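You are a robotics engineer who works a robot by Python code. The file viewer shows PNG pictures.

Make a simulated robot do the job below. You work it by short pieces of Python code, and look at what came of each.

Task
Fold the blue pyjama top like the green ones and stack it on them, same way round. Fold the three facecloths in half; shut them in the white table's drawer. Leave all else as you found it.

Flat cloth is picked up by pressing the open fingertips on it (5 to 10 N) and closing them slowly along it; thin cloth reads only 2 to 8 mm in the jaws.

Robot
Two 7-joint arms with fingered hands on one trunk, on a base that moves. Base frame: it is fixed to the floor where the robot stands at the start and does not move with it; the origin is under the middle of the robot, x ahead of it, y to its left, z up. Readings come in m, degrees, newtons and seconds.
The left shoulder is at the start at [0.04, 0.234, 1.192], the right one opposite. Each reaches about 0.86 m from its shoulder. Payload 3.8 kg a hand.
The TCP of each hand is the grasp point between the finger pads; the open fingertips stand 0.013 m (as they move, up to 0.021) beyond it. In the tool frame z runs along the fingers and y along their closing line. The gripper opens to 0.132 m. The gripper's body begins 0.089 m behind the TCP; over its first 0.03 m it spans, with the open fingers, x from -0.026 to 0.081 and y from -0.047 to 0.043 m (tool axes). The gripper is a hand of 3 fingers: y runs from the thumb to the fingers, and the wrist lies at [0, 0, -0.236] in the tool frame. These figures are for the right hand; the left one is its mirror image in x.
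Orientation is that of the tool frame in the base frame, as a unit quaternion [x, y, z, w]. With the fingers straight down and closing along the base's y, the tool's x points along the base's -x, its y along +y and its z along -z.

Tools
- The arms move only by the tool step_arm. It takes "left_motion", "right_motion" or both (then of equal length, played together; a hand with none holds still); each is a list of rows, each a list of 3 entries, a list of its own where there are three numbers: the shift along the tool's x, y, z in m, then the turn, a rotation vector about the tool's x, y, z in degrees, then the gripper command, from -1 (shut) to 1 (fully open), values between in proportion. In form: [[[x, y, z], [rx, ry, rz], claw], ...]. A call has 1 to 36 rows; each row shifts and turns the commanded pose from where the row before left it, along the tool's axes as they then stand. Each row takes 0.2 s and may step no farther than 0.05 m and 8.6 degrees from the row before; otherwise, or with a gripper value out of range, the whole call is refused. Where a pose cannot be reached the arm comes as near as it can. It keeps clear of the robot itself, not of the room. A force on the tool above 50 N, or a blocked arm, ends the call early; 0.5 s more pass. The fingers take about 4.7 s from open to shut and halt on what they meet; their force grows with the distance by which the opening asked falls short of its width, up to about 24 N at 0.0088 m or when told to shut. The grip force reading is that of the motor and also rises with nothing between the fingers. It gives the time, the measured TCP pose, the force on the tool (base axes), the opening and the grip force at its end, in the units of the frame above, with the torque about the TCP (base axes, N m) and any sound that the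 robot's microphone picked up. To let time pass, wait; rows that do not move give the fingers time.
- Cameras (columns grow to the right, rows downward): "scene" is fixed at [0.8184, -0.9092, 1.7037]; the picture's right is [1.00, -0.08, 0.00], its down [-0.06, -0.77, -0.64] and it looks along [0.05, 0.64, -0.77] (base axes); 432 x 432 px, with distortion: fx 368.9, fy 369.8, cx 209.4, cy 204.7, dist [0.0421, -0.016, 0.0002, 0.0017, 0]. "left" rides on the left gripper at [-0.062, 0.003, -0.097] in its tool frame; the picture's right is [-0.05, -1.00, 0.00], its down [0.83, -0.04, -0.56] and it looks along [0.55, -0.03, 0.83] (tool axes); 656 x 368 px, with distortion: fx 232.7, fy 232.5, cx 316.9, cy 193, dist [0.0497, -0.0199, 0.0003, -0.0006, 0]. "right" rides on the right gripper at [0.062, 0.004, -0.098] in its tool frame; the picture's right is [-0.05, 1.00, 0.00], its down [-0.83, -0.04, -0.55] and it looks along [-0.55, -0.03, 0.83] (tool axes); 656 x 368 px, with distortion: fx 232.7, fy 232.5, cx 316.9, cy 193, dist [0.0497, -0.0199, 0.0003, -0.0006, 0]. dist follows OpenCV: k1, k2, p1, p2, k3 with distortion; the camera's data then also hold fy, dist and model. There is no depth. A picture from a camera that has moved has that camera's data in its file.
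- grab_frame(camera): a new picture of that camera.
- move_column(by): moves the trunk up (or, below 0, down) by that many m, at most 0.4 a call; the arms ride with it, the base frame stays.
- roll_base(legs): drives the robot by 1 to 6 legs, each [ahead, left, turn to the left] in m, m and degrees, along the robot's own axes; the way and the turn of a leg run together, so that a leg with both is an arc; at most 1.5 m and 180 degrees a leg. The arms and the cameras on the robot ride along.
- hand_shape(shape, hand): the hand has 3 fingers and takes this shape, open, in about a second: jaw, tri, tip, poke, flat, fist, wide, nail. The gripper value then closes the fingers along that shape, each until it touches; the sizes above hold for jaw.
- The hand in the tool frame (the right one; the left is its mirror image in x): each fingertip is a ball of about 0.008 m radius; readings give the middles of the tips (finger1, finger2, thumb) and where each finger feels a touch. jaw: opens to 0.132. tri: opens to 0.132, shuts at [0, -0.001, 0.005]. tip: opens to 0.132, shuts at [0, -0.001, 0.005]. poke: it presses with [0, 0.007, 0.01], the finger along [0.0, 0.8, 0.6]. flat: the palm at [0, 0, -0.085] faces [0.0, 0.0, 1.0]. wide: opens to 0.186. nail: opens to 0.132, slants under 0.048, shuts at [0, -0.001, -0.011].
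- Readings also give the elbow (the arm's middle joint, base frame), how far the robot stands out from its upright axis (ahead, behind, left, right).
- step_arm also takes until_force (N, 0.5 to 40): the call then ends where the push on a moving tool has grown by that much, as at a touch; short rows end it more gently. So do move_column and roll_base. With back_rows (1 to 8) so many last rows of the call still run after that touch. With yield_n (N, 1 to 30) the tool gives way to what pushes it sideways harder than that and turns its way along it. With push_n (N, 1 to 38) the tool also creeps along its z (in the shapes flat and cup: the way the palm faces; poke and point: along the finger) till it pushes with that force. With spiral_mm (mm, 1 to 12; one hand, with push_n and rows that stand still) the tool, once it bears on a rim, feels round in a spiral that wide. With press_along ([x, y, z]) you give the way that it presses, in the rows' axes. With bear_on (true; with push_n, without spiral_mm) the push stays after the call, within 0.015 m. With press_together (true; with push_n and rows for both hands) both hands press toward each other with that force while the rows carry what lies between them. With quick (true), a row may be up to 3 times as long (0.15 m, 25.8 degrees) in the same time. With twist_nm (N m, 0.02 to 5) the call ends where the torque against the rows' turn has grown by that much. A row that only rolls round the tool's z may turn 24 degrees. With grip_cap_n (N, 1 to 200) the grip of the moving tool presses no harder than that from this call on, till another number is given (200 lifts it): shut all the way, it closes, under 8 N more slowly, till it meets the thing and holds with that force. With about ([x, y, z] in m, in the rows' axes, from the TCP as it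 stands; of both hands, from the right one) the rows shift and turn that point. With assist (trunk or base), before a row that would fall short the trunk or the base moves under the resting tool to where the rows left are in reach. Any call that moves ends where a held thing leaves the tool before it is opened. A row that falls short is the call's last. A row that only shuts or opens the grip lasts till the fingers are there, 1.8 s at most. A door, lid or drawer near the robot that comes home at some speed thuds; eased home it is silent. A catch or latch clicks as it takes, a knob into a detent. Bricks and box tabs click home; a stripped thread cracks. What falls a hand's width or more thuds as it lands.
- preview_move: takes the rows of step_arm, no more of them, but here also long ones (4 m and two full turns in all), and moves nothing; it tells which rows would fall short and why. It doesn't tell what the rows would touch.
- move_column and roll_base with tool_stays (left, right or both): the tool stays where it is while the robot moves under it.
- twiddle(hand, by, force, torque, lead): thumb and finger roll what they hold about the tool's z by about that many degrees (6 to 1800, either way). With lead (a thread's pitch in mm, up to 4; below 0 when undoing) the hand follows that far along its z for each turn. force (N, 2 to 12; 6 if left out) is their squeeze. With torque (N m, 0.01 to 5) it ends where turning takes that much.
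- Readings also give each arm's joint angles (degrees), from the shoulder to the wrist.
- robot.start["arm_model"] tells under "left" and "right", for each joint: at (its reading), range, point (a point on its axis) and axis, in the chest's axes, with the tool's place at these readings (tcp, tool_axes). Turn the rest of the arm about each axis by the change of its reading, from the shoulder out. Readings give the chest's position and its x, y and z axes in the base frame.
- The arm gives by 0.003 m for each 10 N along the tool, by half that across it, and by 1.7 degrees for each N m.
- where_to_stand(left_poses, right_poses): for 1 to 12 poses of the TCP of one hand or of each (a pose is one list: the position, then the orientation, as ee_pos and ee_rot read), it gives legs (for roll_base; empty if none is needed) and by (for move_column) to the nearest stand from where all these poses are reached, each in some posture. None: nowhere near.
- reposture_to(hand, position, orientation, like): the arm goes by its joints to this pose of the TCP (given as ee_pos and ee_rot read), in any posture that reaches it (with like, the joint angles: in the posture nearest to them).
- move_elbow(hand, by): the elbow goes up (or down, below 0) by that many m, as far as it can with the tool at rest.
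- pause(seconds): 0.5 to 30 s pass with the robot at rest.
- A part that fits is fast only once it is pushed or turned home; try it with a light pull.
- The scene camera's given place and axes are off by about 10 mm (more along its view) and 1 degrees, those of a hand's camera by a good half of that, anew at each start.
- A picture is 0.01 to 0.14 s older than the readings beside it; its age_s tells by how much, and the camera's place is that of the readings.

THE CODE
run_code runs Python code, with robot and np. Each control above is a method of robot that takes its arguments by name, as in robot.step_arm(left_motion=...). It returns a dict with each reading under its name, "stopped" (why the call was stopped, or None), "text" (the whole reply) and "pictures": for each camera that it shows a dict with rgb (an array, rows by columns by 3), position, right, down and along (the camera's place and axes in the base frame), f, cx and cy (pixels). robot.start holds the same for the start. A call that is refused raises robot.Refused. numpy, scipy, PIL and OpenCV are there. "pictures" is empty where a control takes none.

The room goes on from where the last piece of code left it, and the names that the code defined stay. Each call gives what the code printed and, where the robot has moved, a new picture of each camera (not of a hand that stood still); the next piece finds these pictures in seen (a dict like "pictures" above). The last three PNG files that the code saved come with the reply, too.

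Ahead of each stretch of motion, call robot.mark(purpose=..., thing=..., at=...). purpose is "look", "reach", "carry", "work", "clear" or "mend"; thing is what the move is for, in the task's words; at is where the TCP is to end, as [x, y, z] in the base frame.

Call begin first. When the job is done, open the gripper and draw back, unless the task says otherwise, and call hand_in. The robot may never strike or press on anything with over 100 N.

Request:
begin()

```text
The code runs in /workdir/runs/start0.
clock: 0.0
left_ee_pos: [0.4624, 0.1639, 0.9878]
left_ee_rot: [-0.002, 1.0, 0.001, 0.004]
left_wrist_force: [0.0, 0.0, 0.0]
left_moment: [0.0, 0.0, 0.0]
left_width: 0.1319
left_finger_force: 0.1
left_shape: jaw
left_fingertips: [[-0.0117, 0.074, 0.005], [0.0122, 0.0739, 0.0052], [0.0003, -0.0745, 0.005]]
left_joint angles: [122.2, 60.5, -108.9, 104.1, 112.3, -67.9, 148.9]
left_elbow: [0.2911, 0.388, 1.325]
right_ee_pos: [0.3977, -0.196, 0.9499]
right_ee_rot: [0.005, 1.0, -0.002, 0.002]
right_wrist_force: [0.0, 0.0, 0.0]
right_moment: [0.0, 0.0, 0.0]
right_width: 0.1319
right_finger_force: 0.1
right_shape: jaw
right_fingertips: [[0.0119, 0.0742, 0.005], [-0.0123, 0.0739, 0.0039], [0.0007, -0.0747, 0.0038]]
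right_joint angles: [75.2, 65.1, -54.1, 120.3, 88.4, -96.4, -19.0]
right_elbow: [0.2698, -0.4641, 1.1538]
trunk travel left (down, up): [-0.465, 0.017]
robot x, y, heading: [0.0027, -0.0028, 0.0]
stands out: [0.55, 0.28, 0.46, 0.53]
chest position: [-0.0027, -0.0001, 1.1698]
chest axes: [[0.9798, 0.0, -0.2002], [0.0, 1.0, 0.0], [0.2002, 0.0, 0.9798]]
at 0 s; pictures: scene, right, left
```

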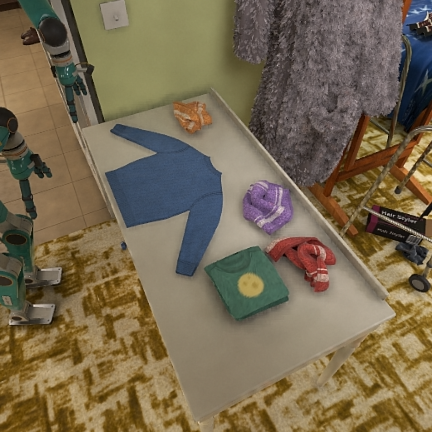

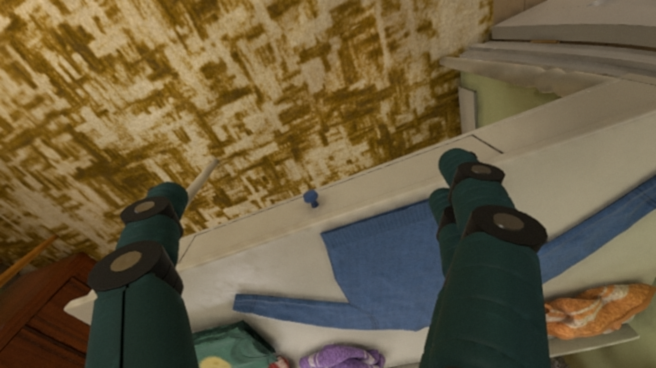

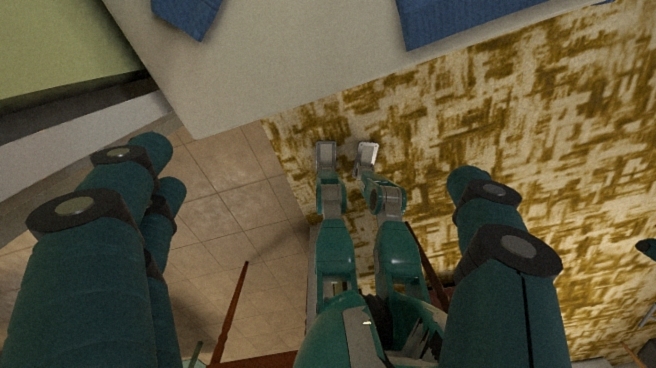

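```python
import numpy as np, cv2, json
from PIL import Image
S=robot.start
print(S.keys())
for k,v in S['pictures'].items():
    print(k,{a:(b if a!='rgb' else b.shape) for a,b in v.items()})
print(S['arm_model'])
def save(img,name,scale=2,crop=None):
    im=Image.fromarray(img)
    if crop: im=im.crop(crop)
    im=im.resize((int(im.width*scale),int(im.height*scale)),Image.LANCZOS); im.save(name)
save(S['pictures']['scene']['rgb'],'a.png',3)
save(S['pictures']['right']['rgb'],'b.png',2)
save(S['pictures']['left']['rgb'],'c.png',2)
```

```text
dict_keys(['stopped', 'text', 'clock', 'left_ee_pos', 'left_ee_rot', 'left_wrist_force', 'left_moment', 'left_width', 'left_finger_force', 'left_shape', 'left_fingertips', 'left_joint angles', 'left_elbow', 'right_ee_pos', 'right_ee_rot', 'right_wrist_force', 'right_moment', 'right_width', 'right_finger_force', 'right_shape', 'right_fingertips', 'right_joint angles', 'right_elbow', 'trunk travel left (down, up)', 'robot x, y, heading', 'stands out', 'chest position', 'chest axes', 'pictures', 'arm_model'])
scene {'position': array([ 0.8184, -0.9092,  1.7037]), 'right': array([ 0.9968, -0.0795,  0.    ]), 'down': array([-0.0613, -0.768 , -0.6376]), 'along': array([ 0.0507,  0.6355, -0.7704]), 'f': 368.9, 'cx': 209.4, 'cy': 204.7, 'fy': 369.8, 'dist': array([ 0.0421, -0.016 ,  0.0002,  0.0017,  0.    ]), 'model': 'radial', 'age_s': 0.018, 'rgb': (432, 432, 3)}
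right {'position': array([ 0.3341, -0.1915,  1.0466]), 'right': array([ 0.0603,  0.9982, -0.0038]), 'down': array([ 0.8289, -0.048 ,  0.5573]), 'along': array([ 0.5561, -0.0368, -0.8303]), 'f': 232.7, 'cx': 316.9, 'cy': 193.0, 'fy': 232.5, 'dist': array([ 0.0497, -0.0199,  0.0003, -0.0006,  0.    ]), 'model': 'radial', 'age_s': 0.042, 'rgb': (368, 656, 3)}
left {'position': array([0.525 , 0.1664, 1.0848]), 'right': array([ 5.690e-02, -9.984e-01, -9.000e-04]), 'down': array([-0.8336, -0.0481,  0.5502]), 'along': array([-0.5494, -0.0305, -0.8351]), 'f': 232.7, 'cx': 316.9, 'cy': 193.0, 'fy': 232.5, 'dist': array([ 0.0497, -0.0199,  0.0003, -0.0006,  0.    ]), 'model': 'radial', 'age_s': 0.026, 'rgb': (368, 656, 3)}
{'left': {'at': [122.19, 60.51, -108.85, 104.12, 112.28, -67.91, 148.87], 'range': [[-66.0, 170.0], [-23.0, 147.0], [-147.0, 147.0], [2.0, 144.0], [-164.0, 164.0], [-115.0, 115.0], [-172.0, 172.0]], 'point': [[0.02, 0.1739, 0.0], [0.0373, 0.2337, 0.0299], [0.0968, 0.286, 0.0853], [0.2571, 0.3879, 0.2106], [0.3323, 0.3233, 0.2004], [0.4435, 0.1633, 0.1457], [0.4549, 0.1634, 0.0919]], 'axis': [[0.0, -0.9553, -0.2955], [-0.5328, -0.2501, 0.8085], [-0.6157, -0.5409, -0.573], [0.3166, 0.4962, -0.8084], [-0.5495, 0.7906, 0.2701], [-0.8355, -0.5201, -0.1775], [-0.2065, -0.0021, 0.9784]], 'slides': [False, False, False, False, False, False, False], 'tcp': [0.4923, 0.1638, -0.0855], 'tool_axes': [[-0.9784, -0.0036, -0.2065], [-0.004, 1.0, 0.0013], [0.2065, 0.0021, -0.9784]]}, 'right': {'at': [75.22, 65.08, -54.15, 120.26, 88.45, -96.39, -19.05], 'range': [[-66.0, 170.0], [-23.0, 147.0], [-147.0, 147.0], [2.0, 144.0], [-164.0, 164.0], [-115.0, 115.0], [-172.0, 172.0]], 'point': [[0.02, -0.1739, 0.0], [0.0397, -0.2384, 0.0145], [0.1024, -0.3119, 0.0199], [0.2704, -0.4642,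 0.0394], [0.3268, -0.3849, 0.0609], [0.3885, -0.1954, 0.0961], [0.3996, -0.1956, 0.0423]], 'axis': [[0.0, -0.9553, 0.2955], [-0.2551, -0.2857, -0.9237], [0.6484, -0.7593, 0.0558], [-0.2134, -0.1109, 0.9707], [0.3045, 0.9365, 0.1739], [0.9222, -0.3356, 0.1923], [0.2031, -0.0031, -0.9792]], 'slides': [False, False, False, False, False, False, False], 'tcp': [0.4365, -0.1961, -0.1353], 'tool_axes': [[-0.9791, 0.0098, -0.2031], [0.0102, 1.0, -0.0011], [0.2031, -0.0031, -0.9792]]}}
at 0 s; pictures: a.png, b.png, c.png
```

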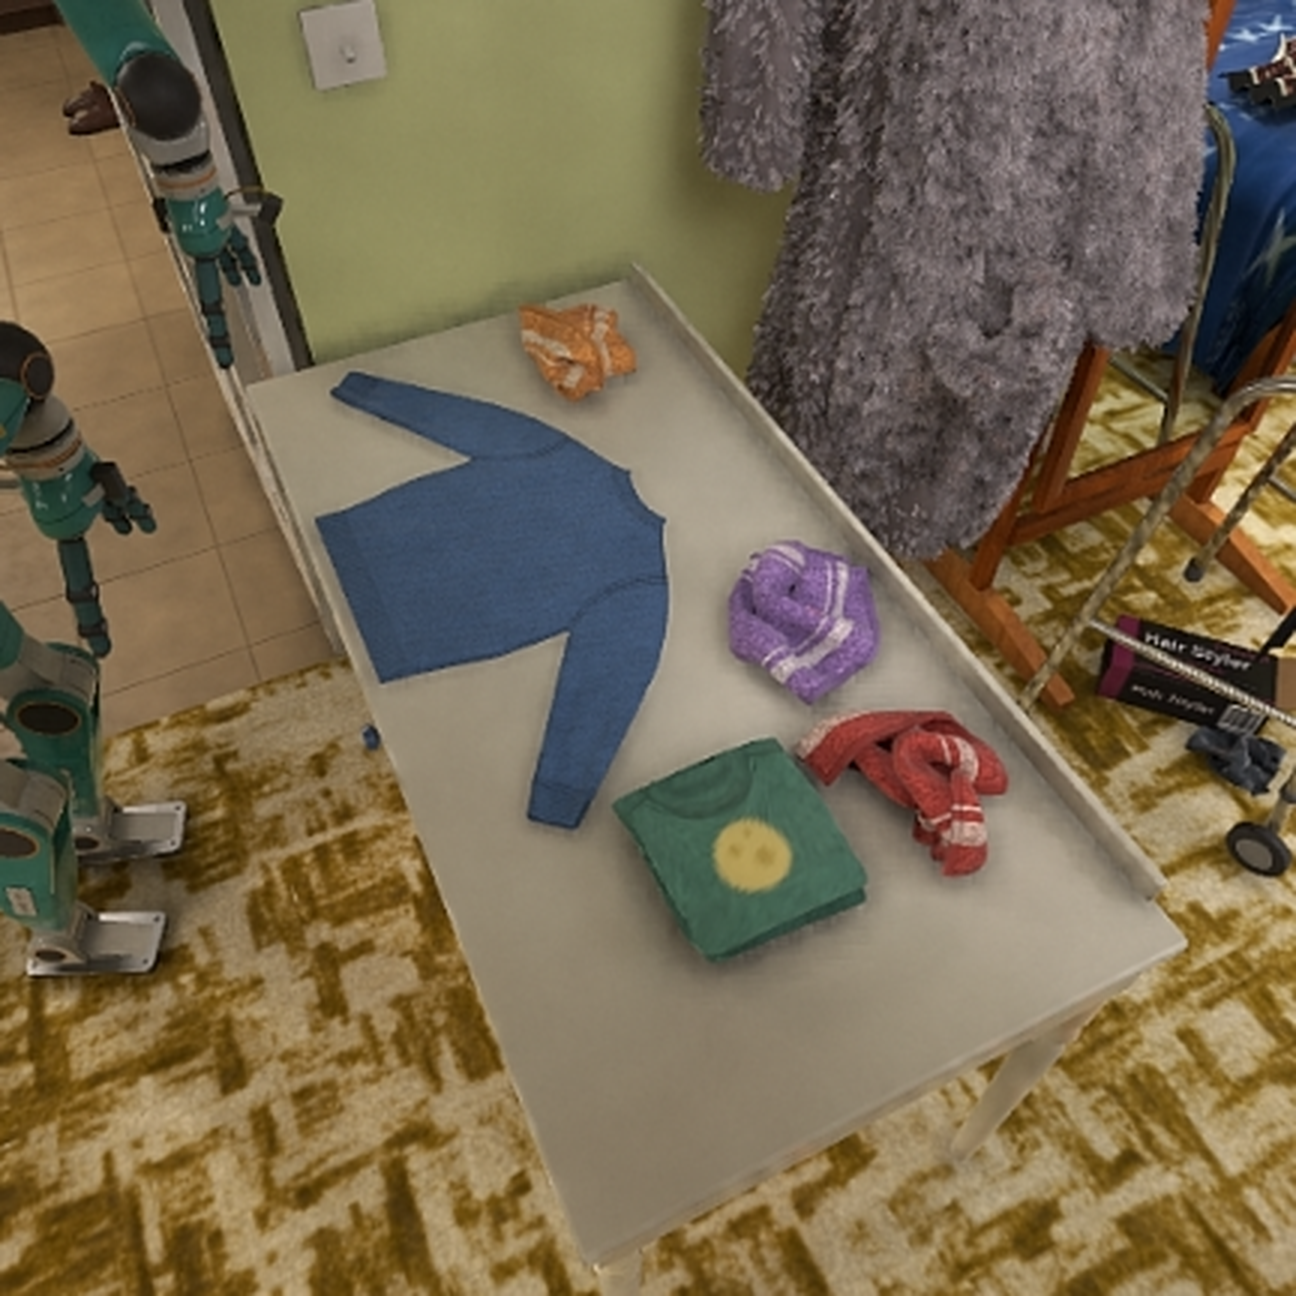

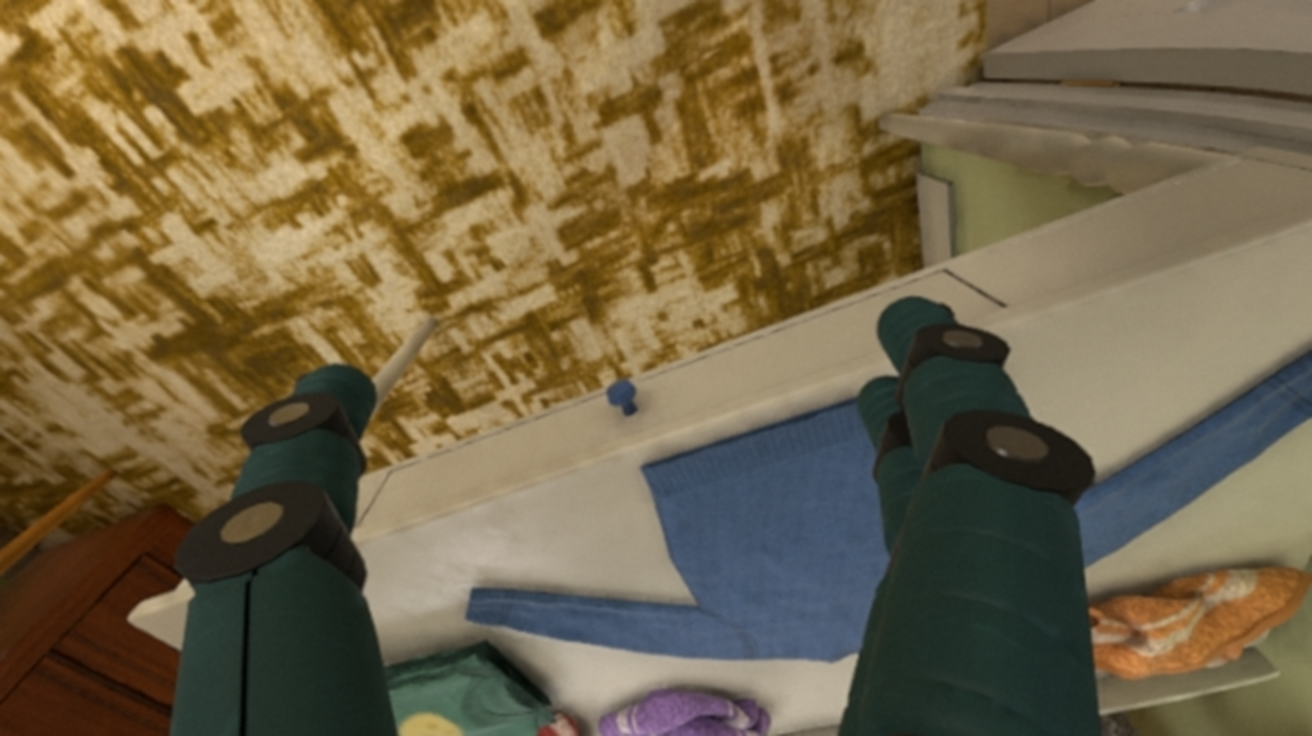

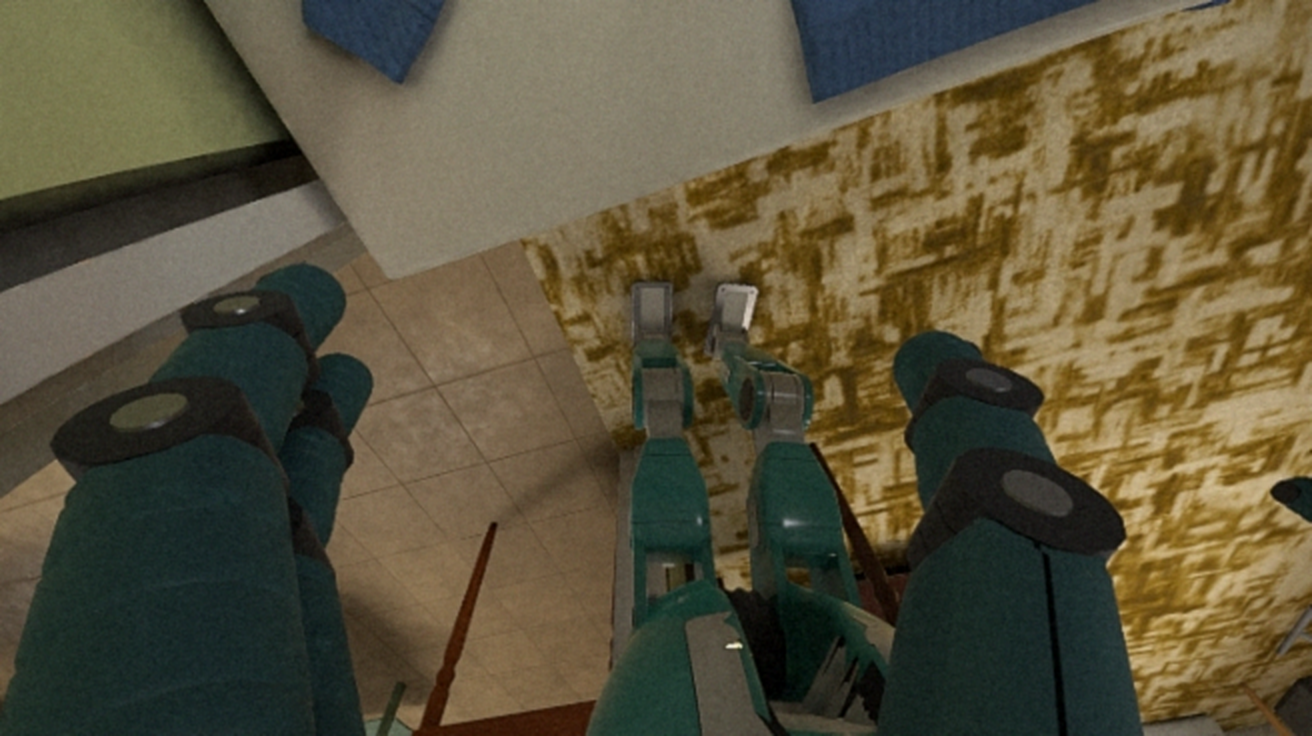

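```python
from scipy.spatial.transform import Rotation as R
def Kof(c): return np.array([[c['f'],0,c['cx']],[0,c.get('fy',c['f']),c['cy']],[0,0,1.]])
def ray(c,u,v):
    p=cv2.undistortPoints(np.array([[[u,v]]],float),Kof(c),np.array(c['dist']))[0,0]
    d=p[0]*c['right']+p[1]*c['down']+c['along']; return np.array(c['position']),d/np.linalg.norm(d)
def onz(c,u,v,z):
    o,d=ray(c,u,v); return o+d*(z-o[2])/d[2]
def proj(c,P):
    P=np.atleast_2d(P)-c['position']; Q=np.stack([P@c['right'],P@c['down'],P@c['along']],1)
    return cv2.projectPoints(Q,np.zeros(3),np.zeros(3),Kof(c),np.array(c['dist']))[0][:,0]
def tri(*obs):
    A=np.zeros((3,3));b=np.zeros(3);rs=[ray(*o) for o in obs]
    for o,d in rs:
        M=np.eye(3)-np.outer(d,d);A+=M;b+=M@o
    P=np.linalg.solve(A,b); return P,[round(float(np.linalg.norm(np.cross(P-o,d))),4) for o,d in rs]
np.set_printoptions(precision=4,suppress=True)
P0=S['pictures'];sc,rc,lc=P0['scene'],P0['right'],P0['left']
def s3(u,v): return (sc,(u+.5)/3-.5,(v+.5)/3-.5)
def h2(c,u,v): return (c,(u+.5)/2-.5,(v+.5)/2-.5)
print('hemR',tri(s3(382,683),h2(rc,642,466)))
print('hemL',tri(s3(316,519),h2(lc,813,102)))
print('tab corner',tri(s3(247,386),h2(lc,389,279)))
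print('knob',tri(s3(371,737),h2(rc,622,393)))
print('cuffR1',tri(s3(528,820),h2(rc,471,589)))
print('cuffR2',tri(s3(578,829),h2(rc,467,618)))
print('cuffL1',tri(s3(331,393),h2(lc,402,83)))
print('armpitR',tri(s3(568,632),h2(rc,697,605)))
print('tab corner near R',tri(s3(590,1262),h2(rc,129,618)))
print('green c',tri(s3(613,803),h2(rc,486,641)))
```

```text
hemR (array([ 0.6121, -0.2013,  0.7559]), [0.002, 0.002])
hemL (array([0.5172, 0.0575, 0.749 ]), [0.0001, 0.0001])
tab corner (array([0.383 , 0.355 , 0.7204]), [0.0052, 0.0052])
knob (array([ 0.588 , -0.2181,  0.6809]), [0.0026, 0.0026])
cuffR1 (array([ 0.7623, -0.3822,  0.7654]), [0.0028, 0.0028])
cuffR2 (array([ 0.8092, -0.3973,  0.768 ]), [0.003, 0.003])
cuffL1 (array([0.511 , 0.309 , 0.7367]), [0.0007, 0.0007])
armpitR (array([ 0.8113, -0.1527,  0.761 ]), [0.0022, 0.0022])
tab corner near R (array([ 0.7954, -0.752 ,  0.7629]), [0.0081, 0.0081])
green c (array([ 0.8425, -0.3802,  0.777 ]), [0.0057, 0.0057])
at 0 s; pictures: none, as the robot has not moved
```

```python
ZT=0.75
for n,p in dict(nl=(247,386),nr=(590,1262),fr=(1186,943),fl=(625,281)).items(): print(n,onz(*s3(*p),ZT))
from PIL import ImageDraw
def ortho(c,xr,yr,z,res=0.001,O=None,ang=0,grid=0.05,name=None):
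    # picture up = +x(frame), left = +y(frame)
    xs=np.arange(xr[1],xr[0],-res); ys=np.arange(yr[1],yr[0],-res)
    X,Y=np.meshgrid(xs,ys,indexing='ij')
    O=np.zeros(2) if O is None else np.array(O)[:2]; ca,sa=np.cos(np.radians(ang)),np.sin(np.radians(ang))
    P=np.stack([O[0]+ca*X-sa*Y,O[1]+sa*X+ca*Y,np.full_like(X,z)],-1).reshape(-1,3)-c['position']
    q=np.stack([P@c['right'],P@c['down'],P@c['along']],1)
    x=q[:,0]/q[:,2];y=q[:,1]/q[:,2];r2=x*x+y*y;k1,k2,p1,p2,k3=c['dist']
    f=1+k1*r2+k2*r2*r2
    u=c['f']*(x*f+2*p1*x*y+p2*(r2+2*x*x))+c['cx']; v=c.get('fy',c['f'])*(y*f+p1*(r2+2*y*y)+2*p2*x*y)+c['cy']
    bad=(q[:,2]<0.01)|(r2>3.2); u[bad]=-10
    img=cv2.remap(c['rgb'],u.reshape(X.shape).astype(np.float32),v.reshape(X.shape).astype(np.float32),cv2.INTER_CUBIC)
    im=Image.fromarray(img)
    if grid:
        d=ImageDraw.Draw(im,'RGBA')
        for gx in np.arange(np.ceil(xr[0]/grid)*grid,xr[1],grid):
            r=(xr[1]-gx)/res; d.line([(0,r),(im.width,r)],fill=(255,255,255,60)); d.text((2,r-11),'%.2f'%gx,fill=(255,255,0,255))
        for gy in np.arange(np.ceil(yr[0]/grid)*grid,yr[1],grid):
            r=(yr[1]-gy)/res; d.line([(r,0),(r,im.height)],fill=(255,255,255,60)); d.text((r+2,2),'%.2f'%gy,fill=(255,255,0,255))
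    if name: im.save(name)
    return im
ortho(sc,(0.3,1.5),(-0.85,0.65),ZT,0.0012,name='a.png')
save(sc['rgb'],'b.png',8,(190,225,350,335))
save(sc['rgb'],'c.png',8,(160,90,310,245))
```

```text
nl [0.4015 0.3149 0.75  ]
nr [ 0.8016 -0.7449  0.75  ]
fr [ 1.3439 -0.5379  0.75  ]
fl [0.9257 0.5176 0.75  ]
at 0 s; pictures: a.png, b.png, c.png
```

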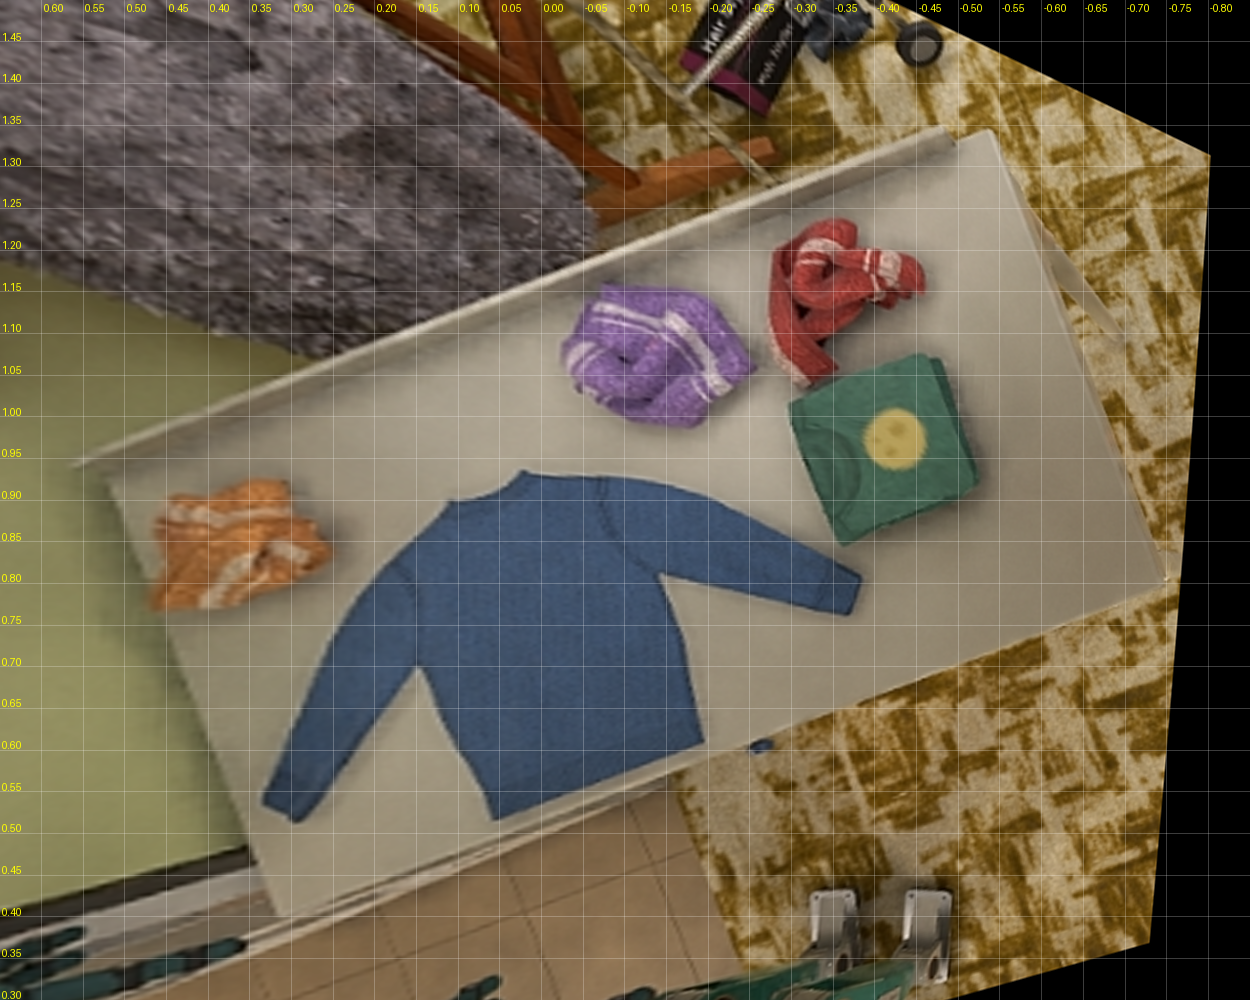

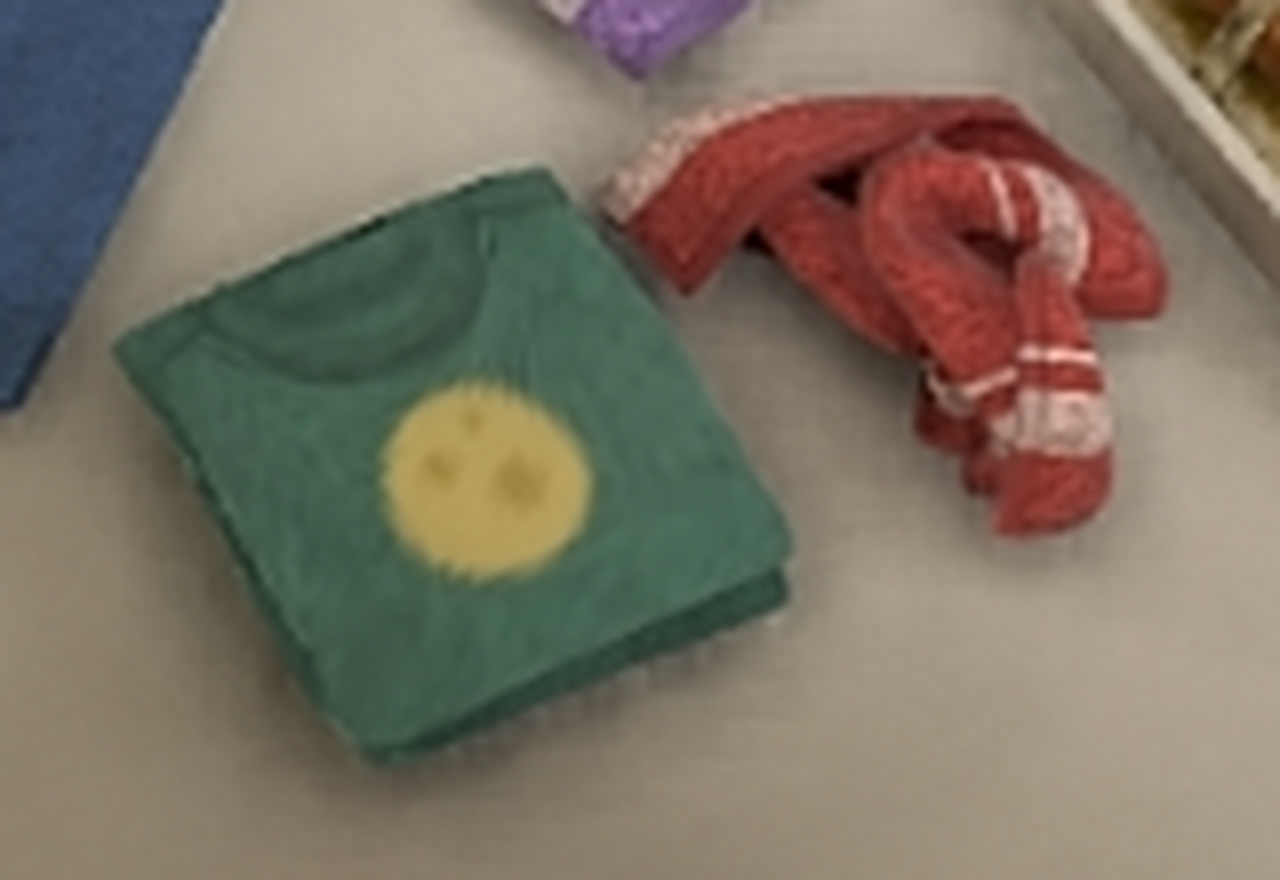

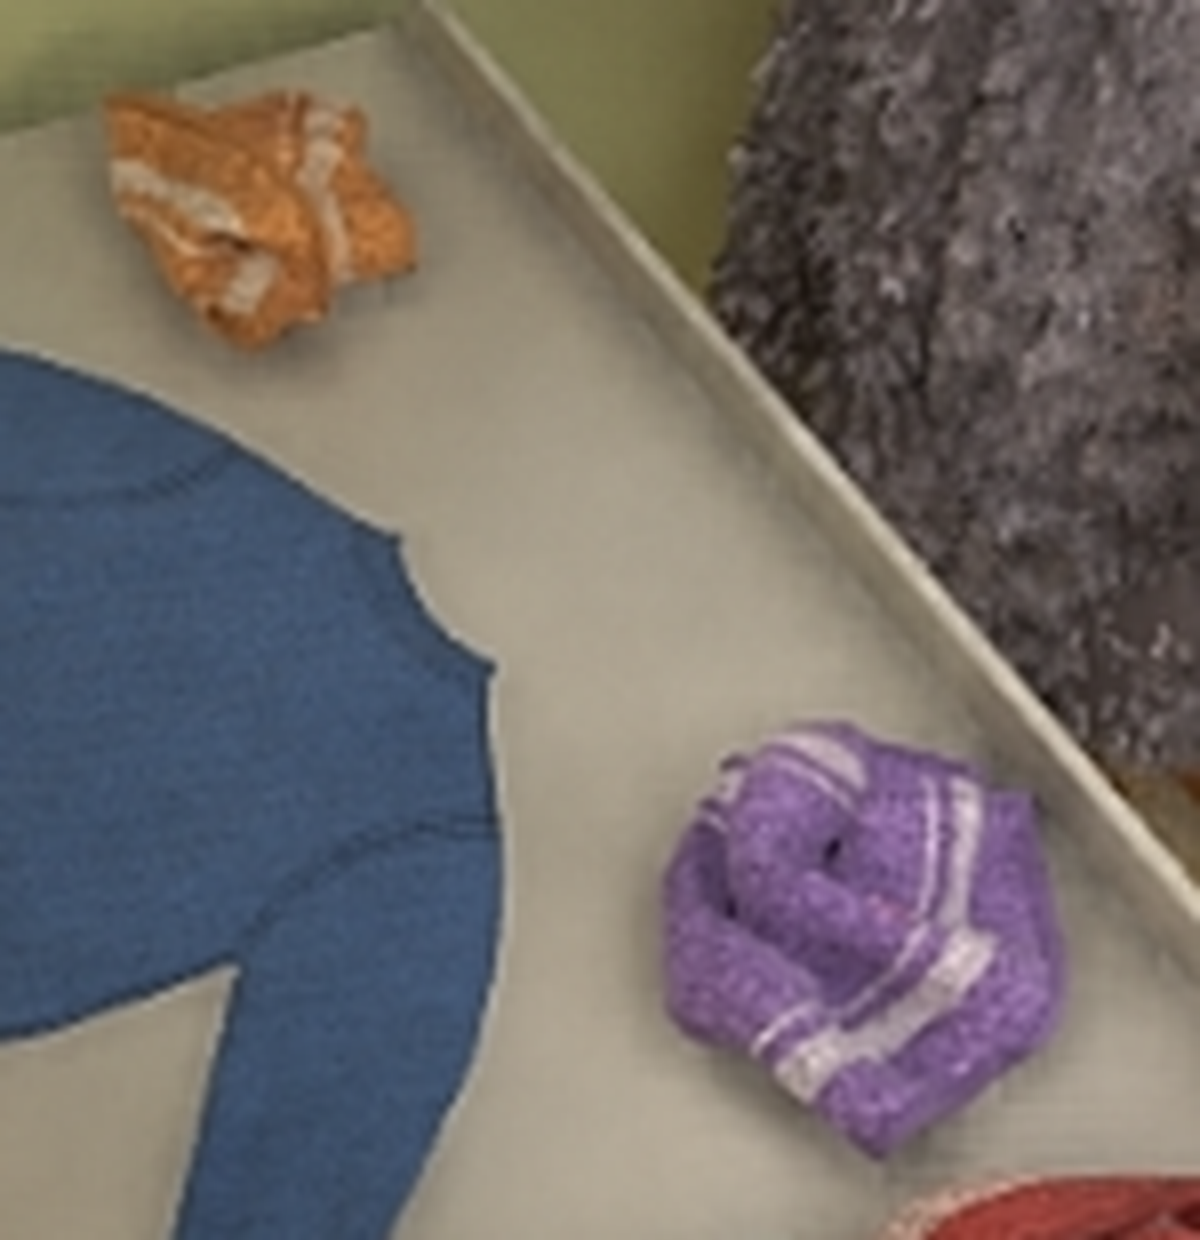

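```python
import time
ANG=20.7; ca,sa=np.cos(np.radians(ANG)),np.sin(np.radians(ANG))
OT=np.array([0.6015,-0.215,0.]); RT=np.array([[ca,-sa,0],[sa,ca,0],[0,0,1]])
def T2B(p): return OT+RT@np.array(p,float)
def B2T(p): return RT.T@(np.array(p,float)-OT)
def top(c,ur=(-0.1,0.68),vr=(-0.62,0.62),z=None,res=0.001,name='a.png',grid=0.05): return ortho(c,ur,vr,ZT if z is None else z,res,OT,ANG,grid,name)
top(sc)
print('robot',B2T([0,0,0]))
print('knob',B2T([0.588,-0.2181,0.6809]))
def onu(c,u,v,U):
    o,d=ray(c,u,v); o=B2T(o); d=RT.T@d; return o+d*(U-o[0])/d[0]
for n,p in dict(dl_bot=(945,270),dl_top=(1005,305),dr_bot=(390,470),dr_top=(358,527),apron=(1230,160)).items():
    print(n,onu(*h2(rc,*p),0.02))
for i in range(3):
    g=robot.grab_frame(camera='scene')
print(g.keys(), g['pictures'].keys() if 'pictures' in g else None)
top(rc,name='b.png')
top(lc,(-0.4,0.3),(-0.1,0.9),name='c.png')
```

```text
robot [-0.4867  0.4137  0.    ]
knob [-0.0137  0.0019  0.6809]
dl_bot [0.02   0.3168 0.6153]
dl_top [0.02   0.3189 0.6972]
dr_bot [ 0.02   -0.3485  0.6019]
dr_top [ 0.02   -0.3411  0.695 ]
apron [0.02   0.5431 0.6087]
dict_keys(['stopped', 'text', 'taken', 'pictures']) dict_keys(['scene'])
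at 0 s; pictures: a.png, b.png, c.png
```

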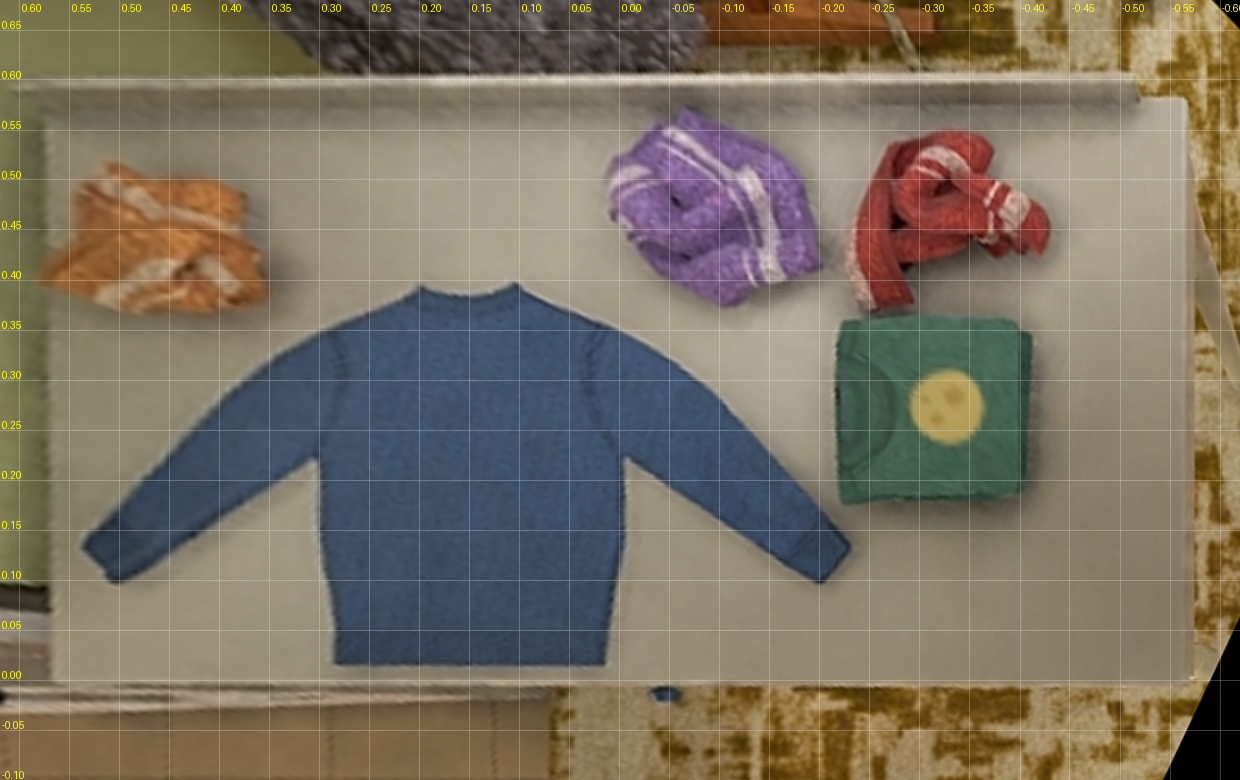

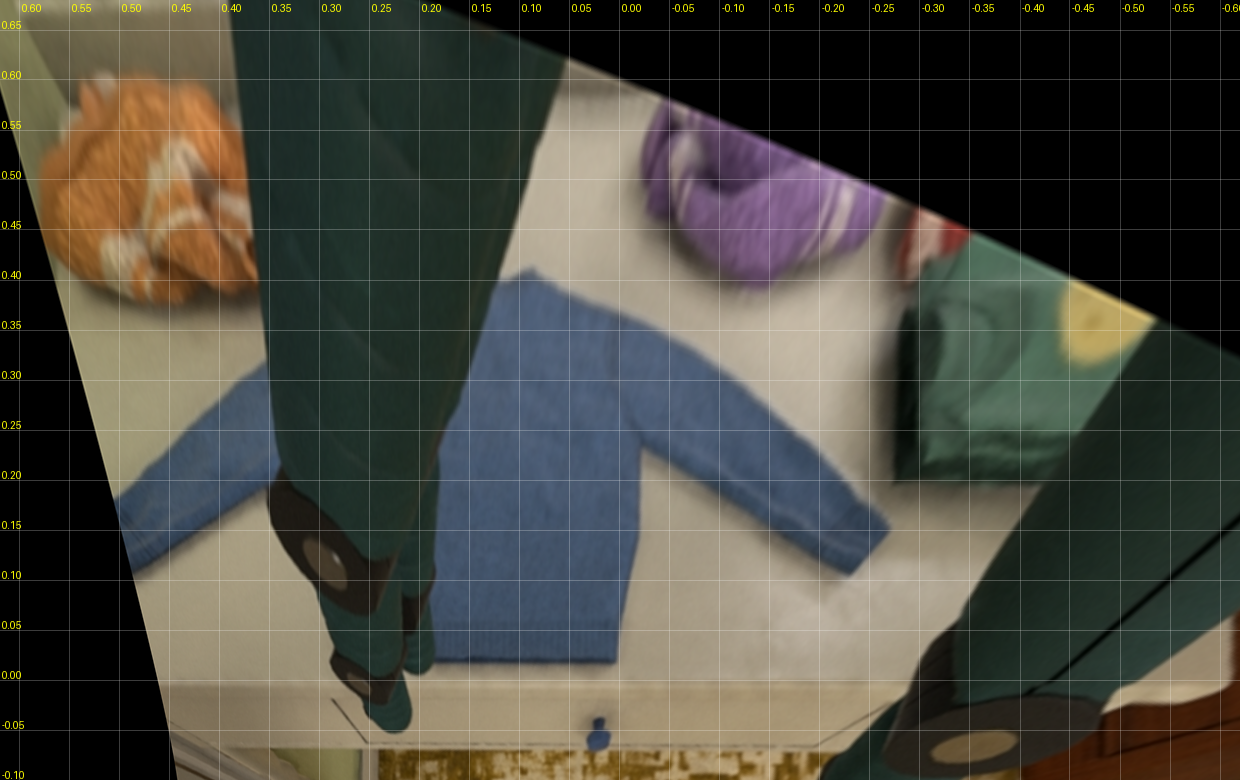

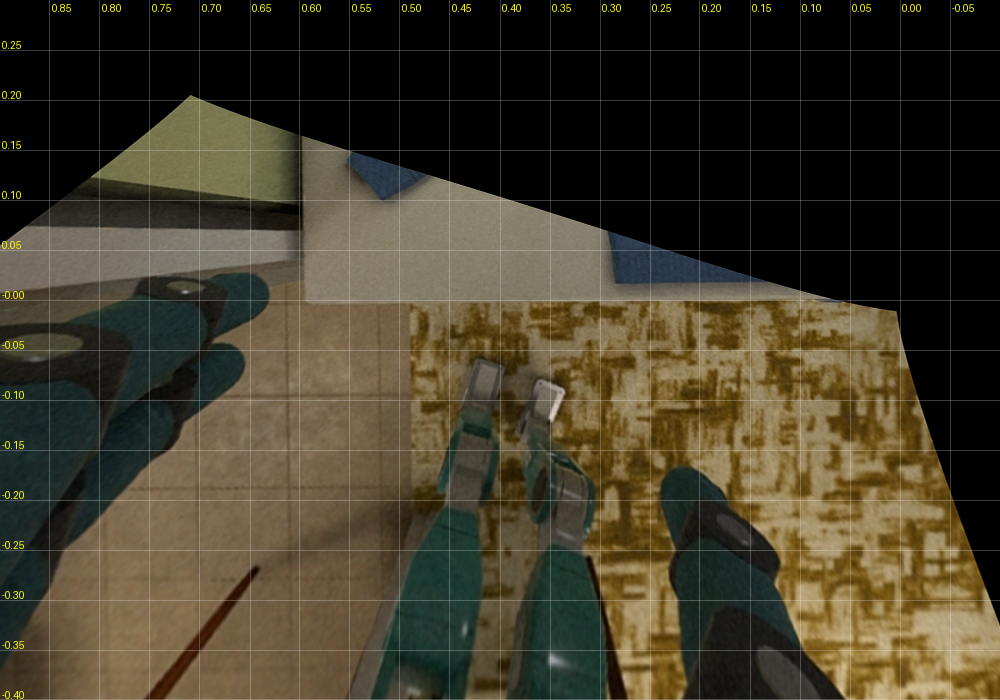

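```python
for n,p in dict(leg1=(493,523),leg2=(812,445),leg3=(400,683),toeL=(652,283),toeR=(737,285),carpet_edge=(522,240)).items(): print(n,B2T(onz(*h2(lc,*p),0.0)),onz(*h2(lc,*p),0.0))
for n,p in dict(dresser=(165,505),tleg=(433,320),tlegL=(882,122),wood=(110,475),door=(985,65)).items(): print(n,B2T(onz(*h2(rc,*p),0.0)))
def ony(c,u,v,Y):
    o,d=ray(c,u,v); return o+d*(Y-o[1])/d[1]
print('knee L',ony(*s3(100,700),0.09),'knee R',ony(*s3(72,830),-0.09),'toe',onz(*s3(186,830),0.02))
def avg(cam='scene',n=6):
    fs=[robot.grab_frame(camera=cam)['pictures'][cam] for i in range(n)]
    c=dict(fs[0]); c['rgb']=np.mean([f['rgb'].astype(float) for f in fs],0).round().astype(np.uint8); return c
t=time.time(); c=avg(); print(time.time()-t)
save(c['rgb'],'a.png',6,(190,170,350,335))
top(lc,(-1.6,0.3),(-0.8,1.4),z=0,res=0.002,grid=0.2,name='c.png')
print(tri(s3(752,853),h2(rc,425,735)))
print([m for m in dir(robot) if not m.startswith('_')])
```

```text
leg1 [-1.0081  1.2285  0.    ] [-0.7758  0.5779  0.    ]
leg2 [-0.9807  0.1504  0.    ] [-0.3691 -0.421   0.    ]
leg3 [-1.8614  2.1238  0.    ] [-1.8904  1.1137  0.    ]
toeL [-0.3437  0.4677  0.    ] [0.1147 0.101  0.    ]
toeR [-0.4109  0.2721  0.    ] [ 0.121  -0.1057  0.    ]
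carpet_edge [-0.1562  0.7243  0.    ] [0.1994 0.4073 0.    ]
dresser [ 0.2054 -1.7154  0.    ]
tleg [ 0.017  -0.5452  0.    ]
tlegL [0.0311 0.5132 0.    ]
wood [ 0.0481 -1.7466  0.    ]
door [0.0157 0.693  0.    ]
knee L [0.1237 0.09   0.3733] knee R [ 0.1062 -0.09    0.3181] toe [0.1433 0.0699 0.02  ]
1.7391650676727295
(array([ 0.9586, -0.4647,  0.8189]), [0.007, 0.007])
['Refused', 'start']
at 0 s; pictures: a.png, c.png
```

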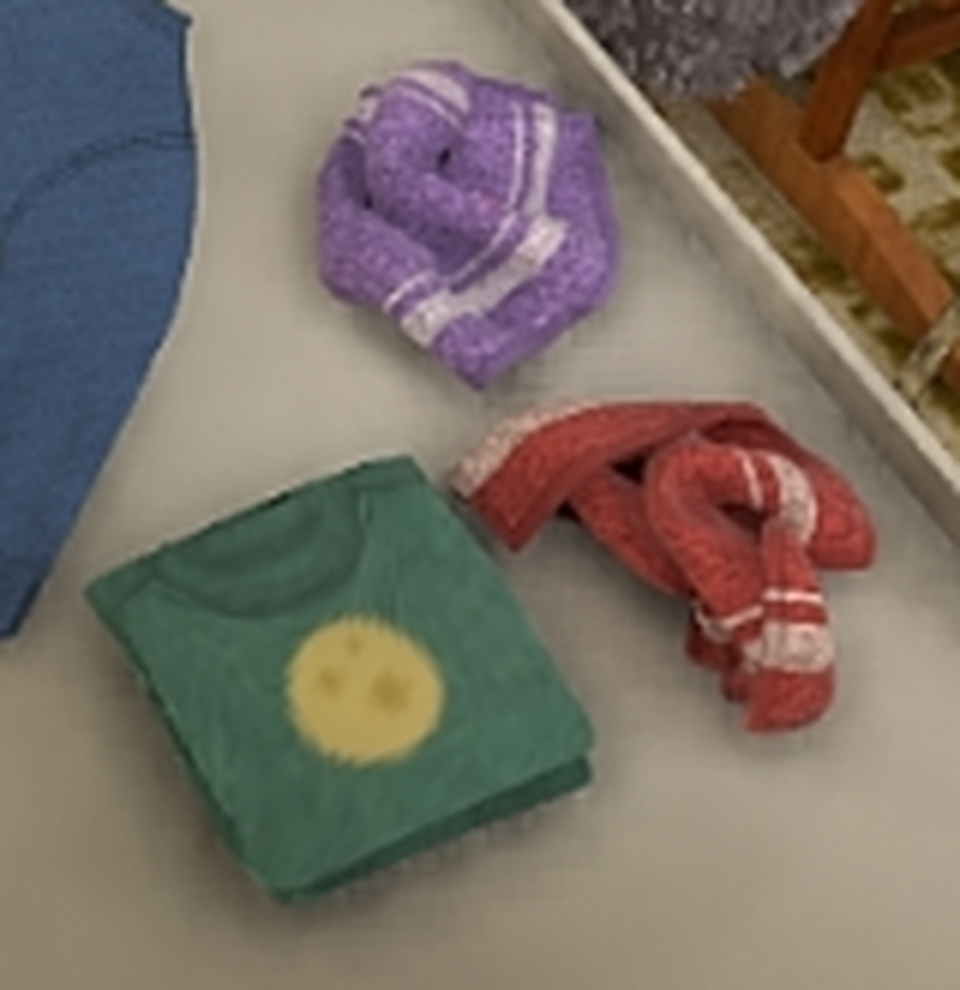

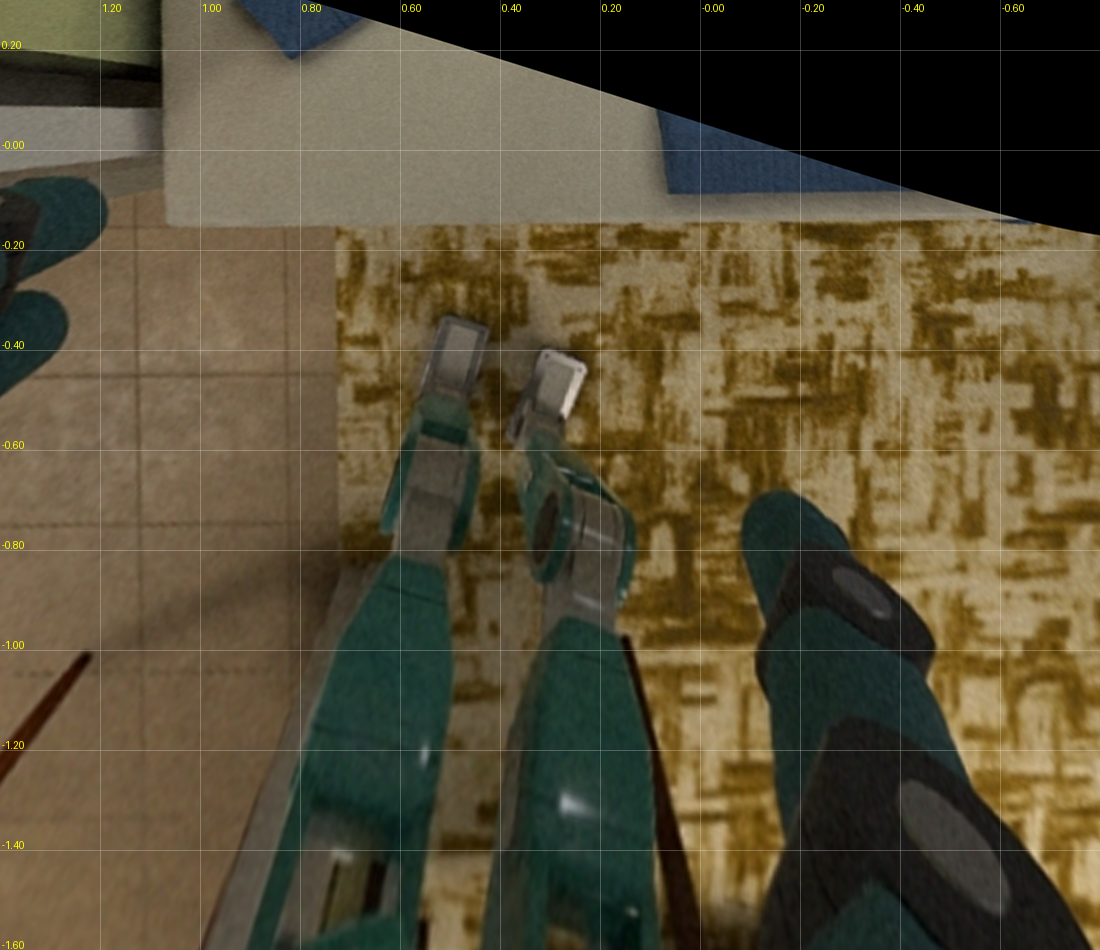

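```python
ST=dict(S)
def upd(r):
    global ST
    for k,v in r.items():
        if k not in('pictures',): ST[k]=v
    return r
def pose(h):  # in table frame
    return B2T(ST[h+'_ee_pos']), RT.T@R.from_quat(ST[h+'_ee_rot']).as_matrix()
def ori(yaw,lu=0.,lv=0.):
    # fingers down, closing line (thumb->fingers) at heading yaw in table frame; then fingertips lean toward (lu,lv) degrees
    y=np.array([np.cos(np.radians(yaw)),np.sin(np.radians(yaw)),0]);z=np.array([0,0,-1.]);M=np.stack([np.cross(y,z),y,z],1)
    return R.from_rotvec(np.radians([lv,-lu,0])).as_matrix()@M
def rep(r=None,hs=('left','right')):
    if r is not None: print('stopped:',r.get('stopped'),'t',r.get('clock'), r.get('sound',''))
    for h in hs:
        p,M=pose(h)
        print(h,'p',p,'z',M[:,2].round(2),'yawY %.0f'%np.degrees(np.arctan2(M[1,1],M[0,1])),'w',ST[h+'_width'],'gf',ST[h+'_finger_force'],'F',(RT.T@np.array(ST[h+'_wrist_force'])).round(1),'elb',B2T(ST[h+'_elbow']).round(3),'q',ST[h+'_joint angles'])
def base():
    x,y,hd=ST['robot x, y, heading']; return B2T([x,y,0])[:2],hd-ANG
def leg_to(p_from,hd_from,p_to,hd_to):
    d=np.array(p_to)-np.array(p_from); th=np.radians(hd_to-hd_from); a=-(np.radians(hd_from)+th/2)
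    d=np.array([[np.cos(a),-np.sin(a)],[np.sin(a),np.cos(a)]])@d
    if abs(th)>1e-4: d=d*(th/2)/np.sin(th/2)
    return [float(d[0]),float(d[1]),float(hd_to-hd_from)]
def mark(purpose,thing,pT): robot.mark(purpose=purpose,thing=thing,at=[round(float(x),4) for x in T2B(pT)])
p,hd=base()
legs=[leg_to(p,hd,(-0.41,0.14),0),leg_to((-0.41,0.14),0,(-0.26,0.11),0)]
print(legs)
mark('reach','blue pyjama top',(0.138,-0.086,0.95))
r=upd(robot.roll_base(legs=legs)); print(r['text']); rep(r); print(base())
```

```text
[[0.12311995350357897, -0.25364418117929777, 20.7], [0.14999999999999997, -0.030000000000000013, 0.0]]
clock: 4.4
left_ee_pos: [0.6844, 0.1208, 0.9879]
left_ee_rot: [-0.188, 0.982, 0.001, 0.003]
left_wrist_force: [0.1, -0.2, 0.0]
left_moment: [0.03, 0.01, 0.0]
left_width: 0.1319
left_finger_force: 0.1
left_shape: jaw
left_fingertips: [[-0.0117, 0.074, 0.005], [0.0122, 0.0739, 0.0052], [0.0003, -0.0745, 0.005]]
left_joint angles: [122.2, 60.5, -108.9, 104.1, 112.3, -67.9, 148.9]
left_elbow: [0.444, 0.2671, 1.3251]
right_ee_pos: [0.7555, -0.2375, 0.9502]
right_ee_rot: [-0.181, 0.983, -0.001, 0.002]
right_wrist_force: [-0.3, -0.1, -0.1]
right_moment: [-0.01, -0.03, 0.0]
right_width: 0.1319
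right_finger_force: 0.1
right_shape: jaw
right_fingertips: [[0.0119, 0.0742, 0.005], [-0.0123, 0.0739, 0.0039], [0.0007, -0.0747, 0.0038]]
right_joint angles: [75.2, 65.1, -54.1, 120.3, 88.5, -96.4, -19.0]
right_elbow: [0.735, -0.5339, 1.154]
trunk travel left (down, up): [-0.465, 0.016]
robot x, y, heading: [0.317, -0.2016, 21.4]
stands out: [0.55, 0.28, 0.46, 0.53]
chest position: [0.311, -0.2016, 1.1698]
chest axes: [[0.9123, 0.3577, -0.1994], [-0.365, 0.931, -0.0001], [0.1856, 0.0729, 0.9799]]
stopped: None t 4.4 
left p [0.1962 0.2848 0.9879] z [ 0.01  0.   -1.  ] yawY 91 w 0.1319 gf 0.1 F [ 0.  -0.2  0. ] elb [0.023 0.507 1.325] q [122.2, 60.5, -108.9, 104.1, 112.3, -67.9, 148.9]
right p [ 0.1361 -0.0755  0.9502] z [ 0. -0. -1.] yawY 90 w 0.1319 gf 0.1 F [-0.3  0.  -0.1] elb [ 0.012 -0.346  1.154] q [75.2, 65.1, -54.1, 120.3, 88.5, -96.4, -19.0]
(array([-0.2614,  0.1131]), 0.6999999999999993)
at 4 s; pictures: scene, right, left
```

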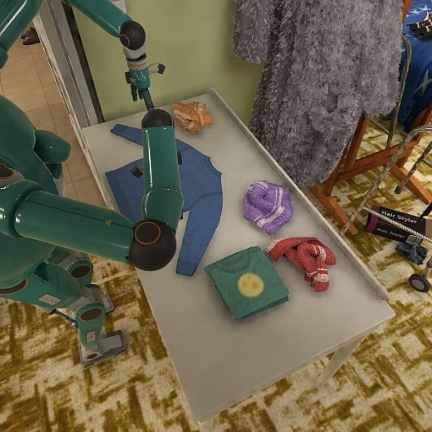

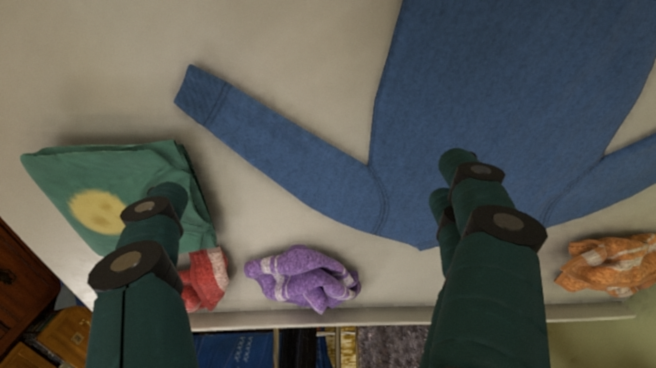

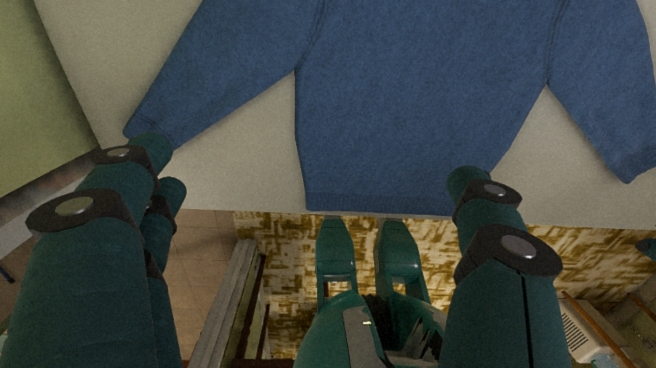

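```python
P1={k:avg(k,3) for k in('left','right')}
top(P1['right'],name='a.png'); top(P1['left'],name='b.png')
im=np.vstack([P1['right']['rgb'],P1['left']['rgb']]); save(im,'c.png',2)
```

```text
at 4 s; pictures: a.png, b.png, c.png
```

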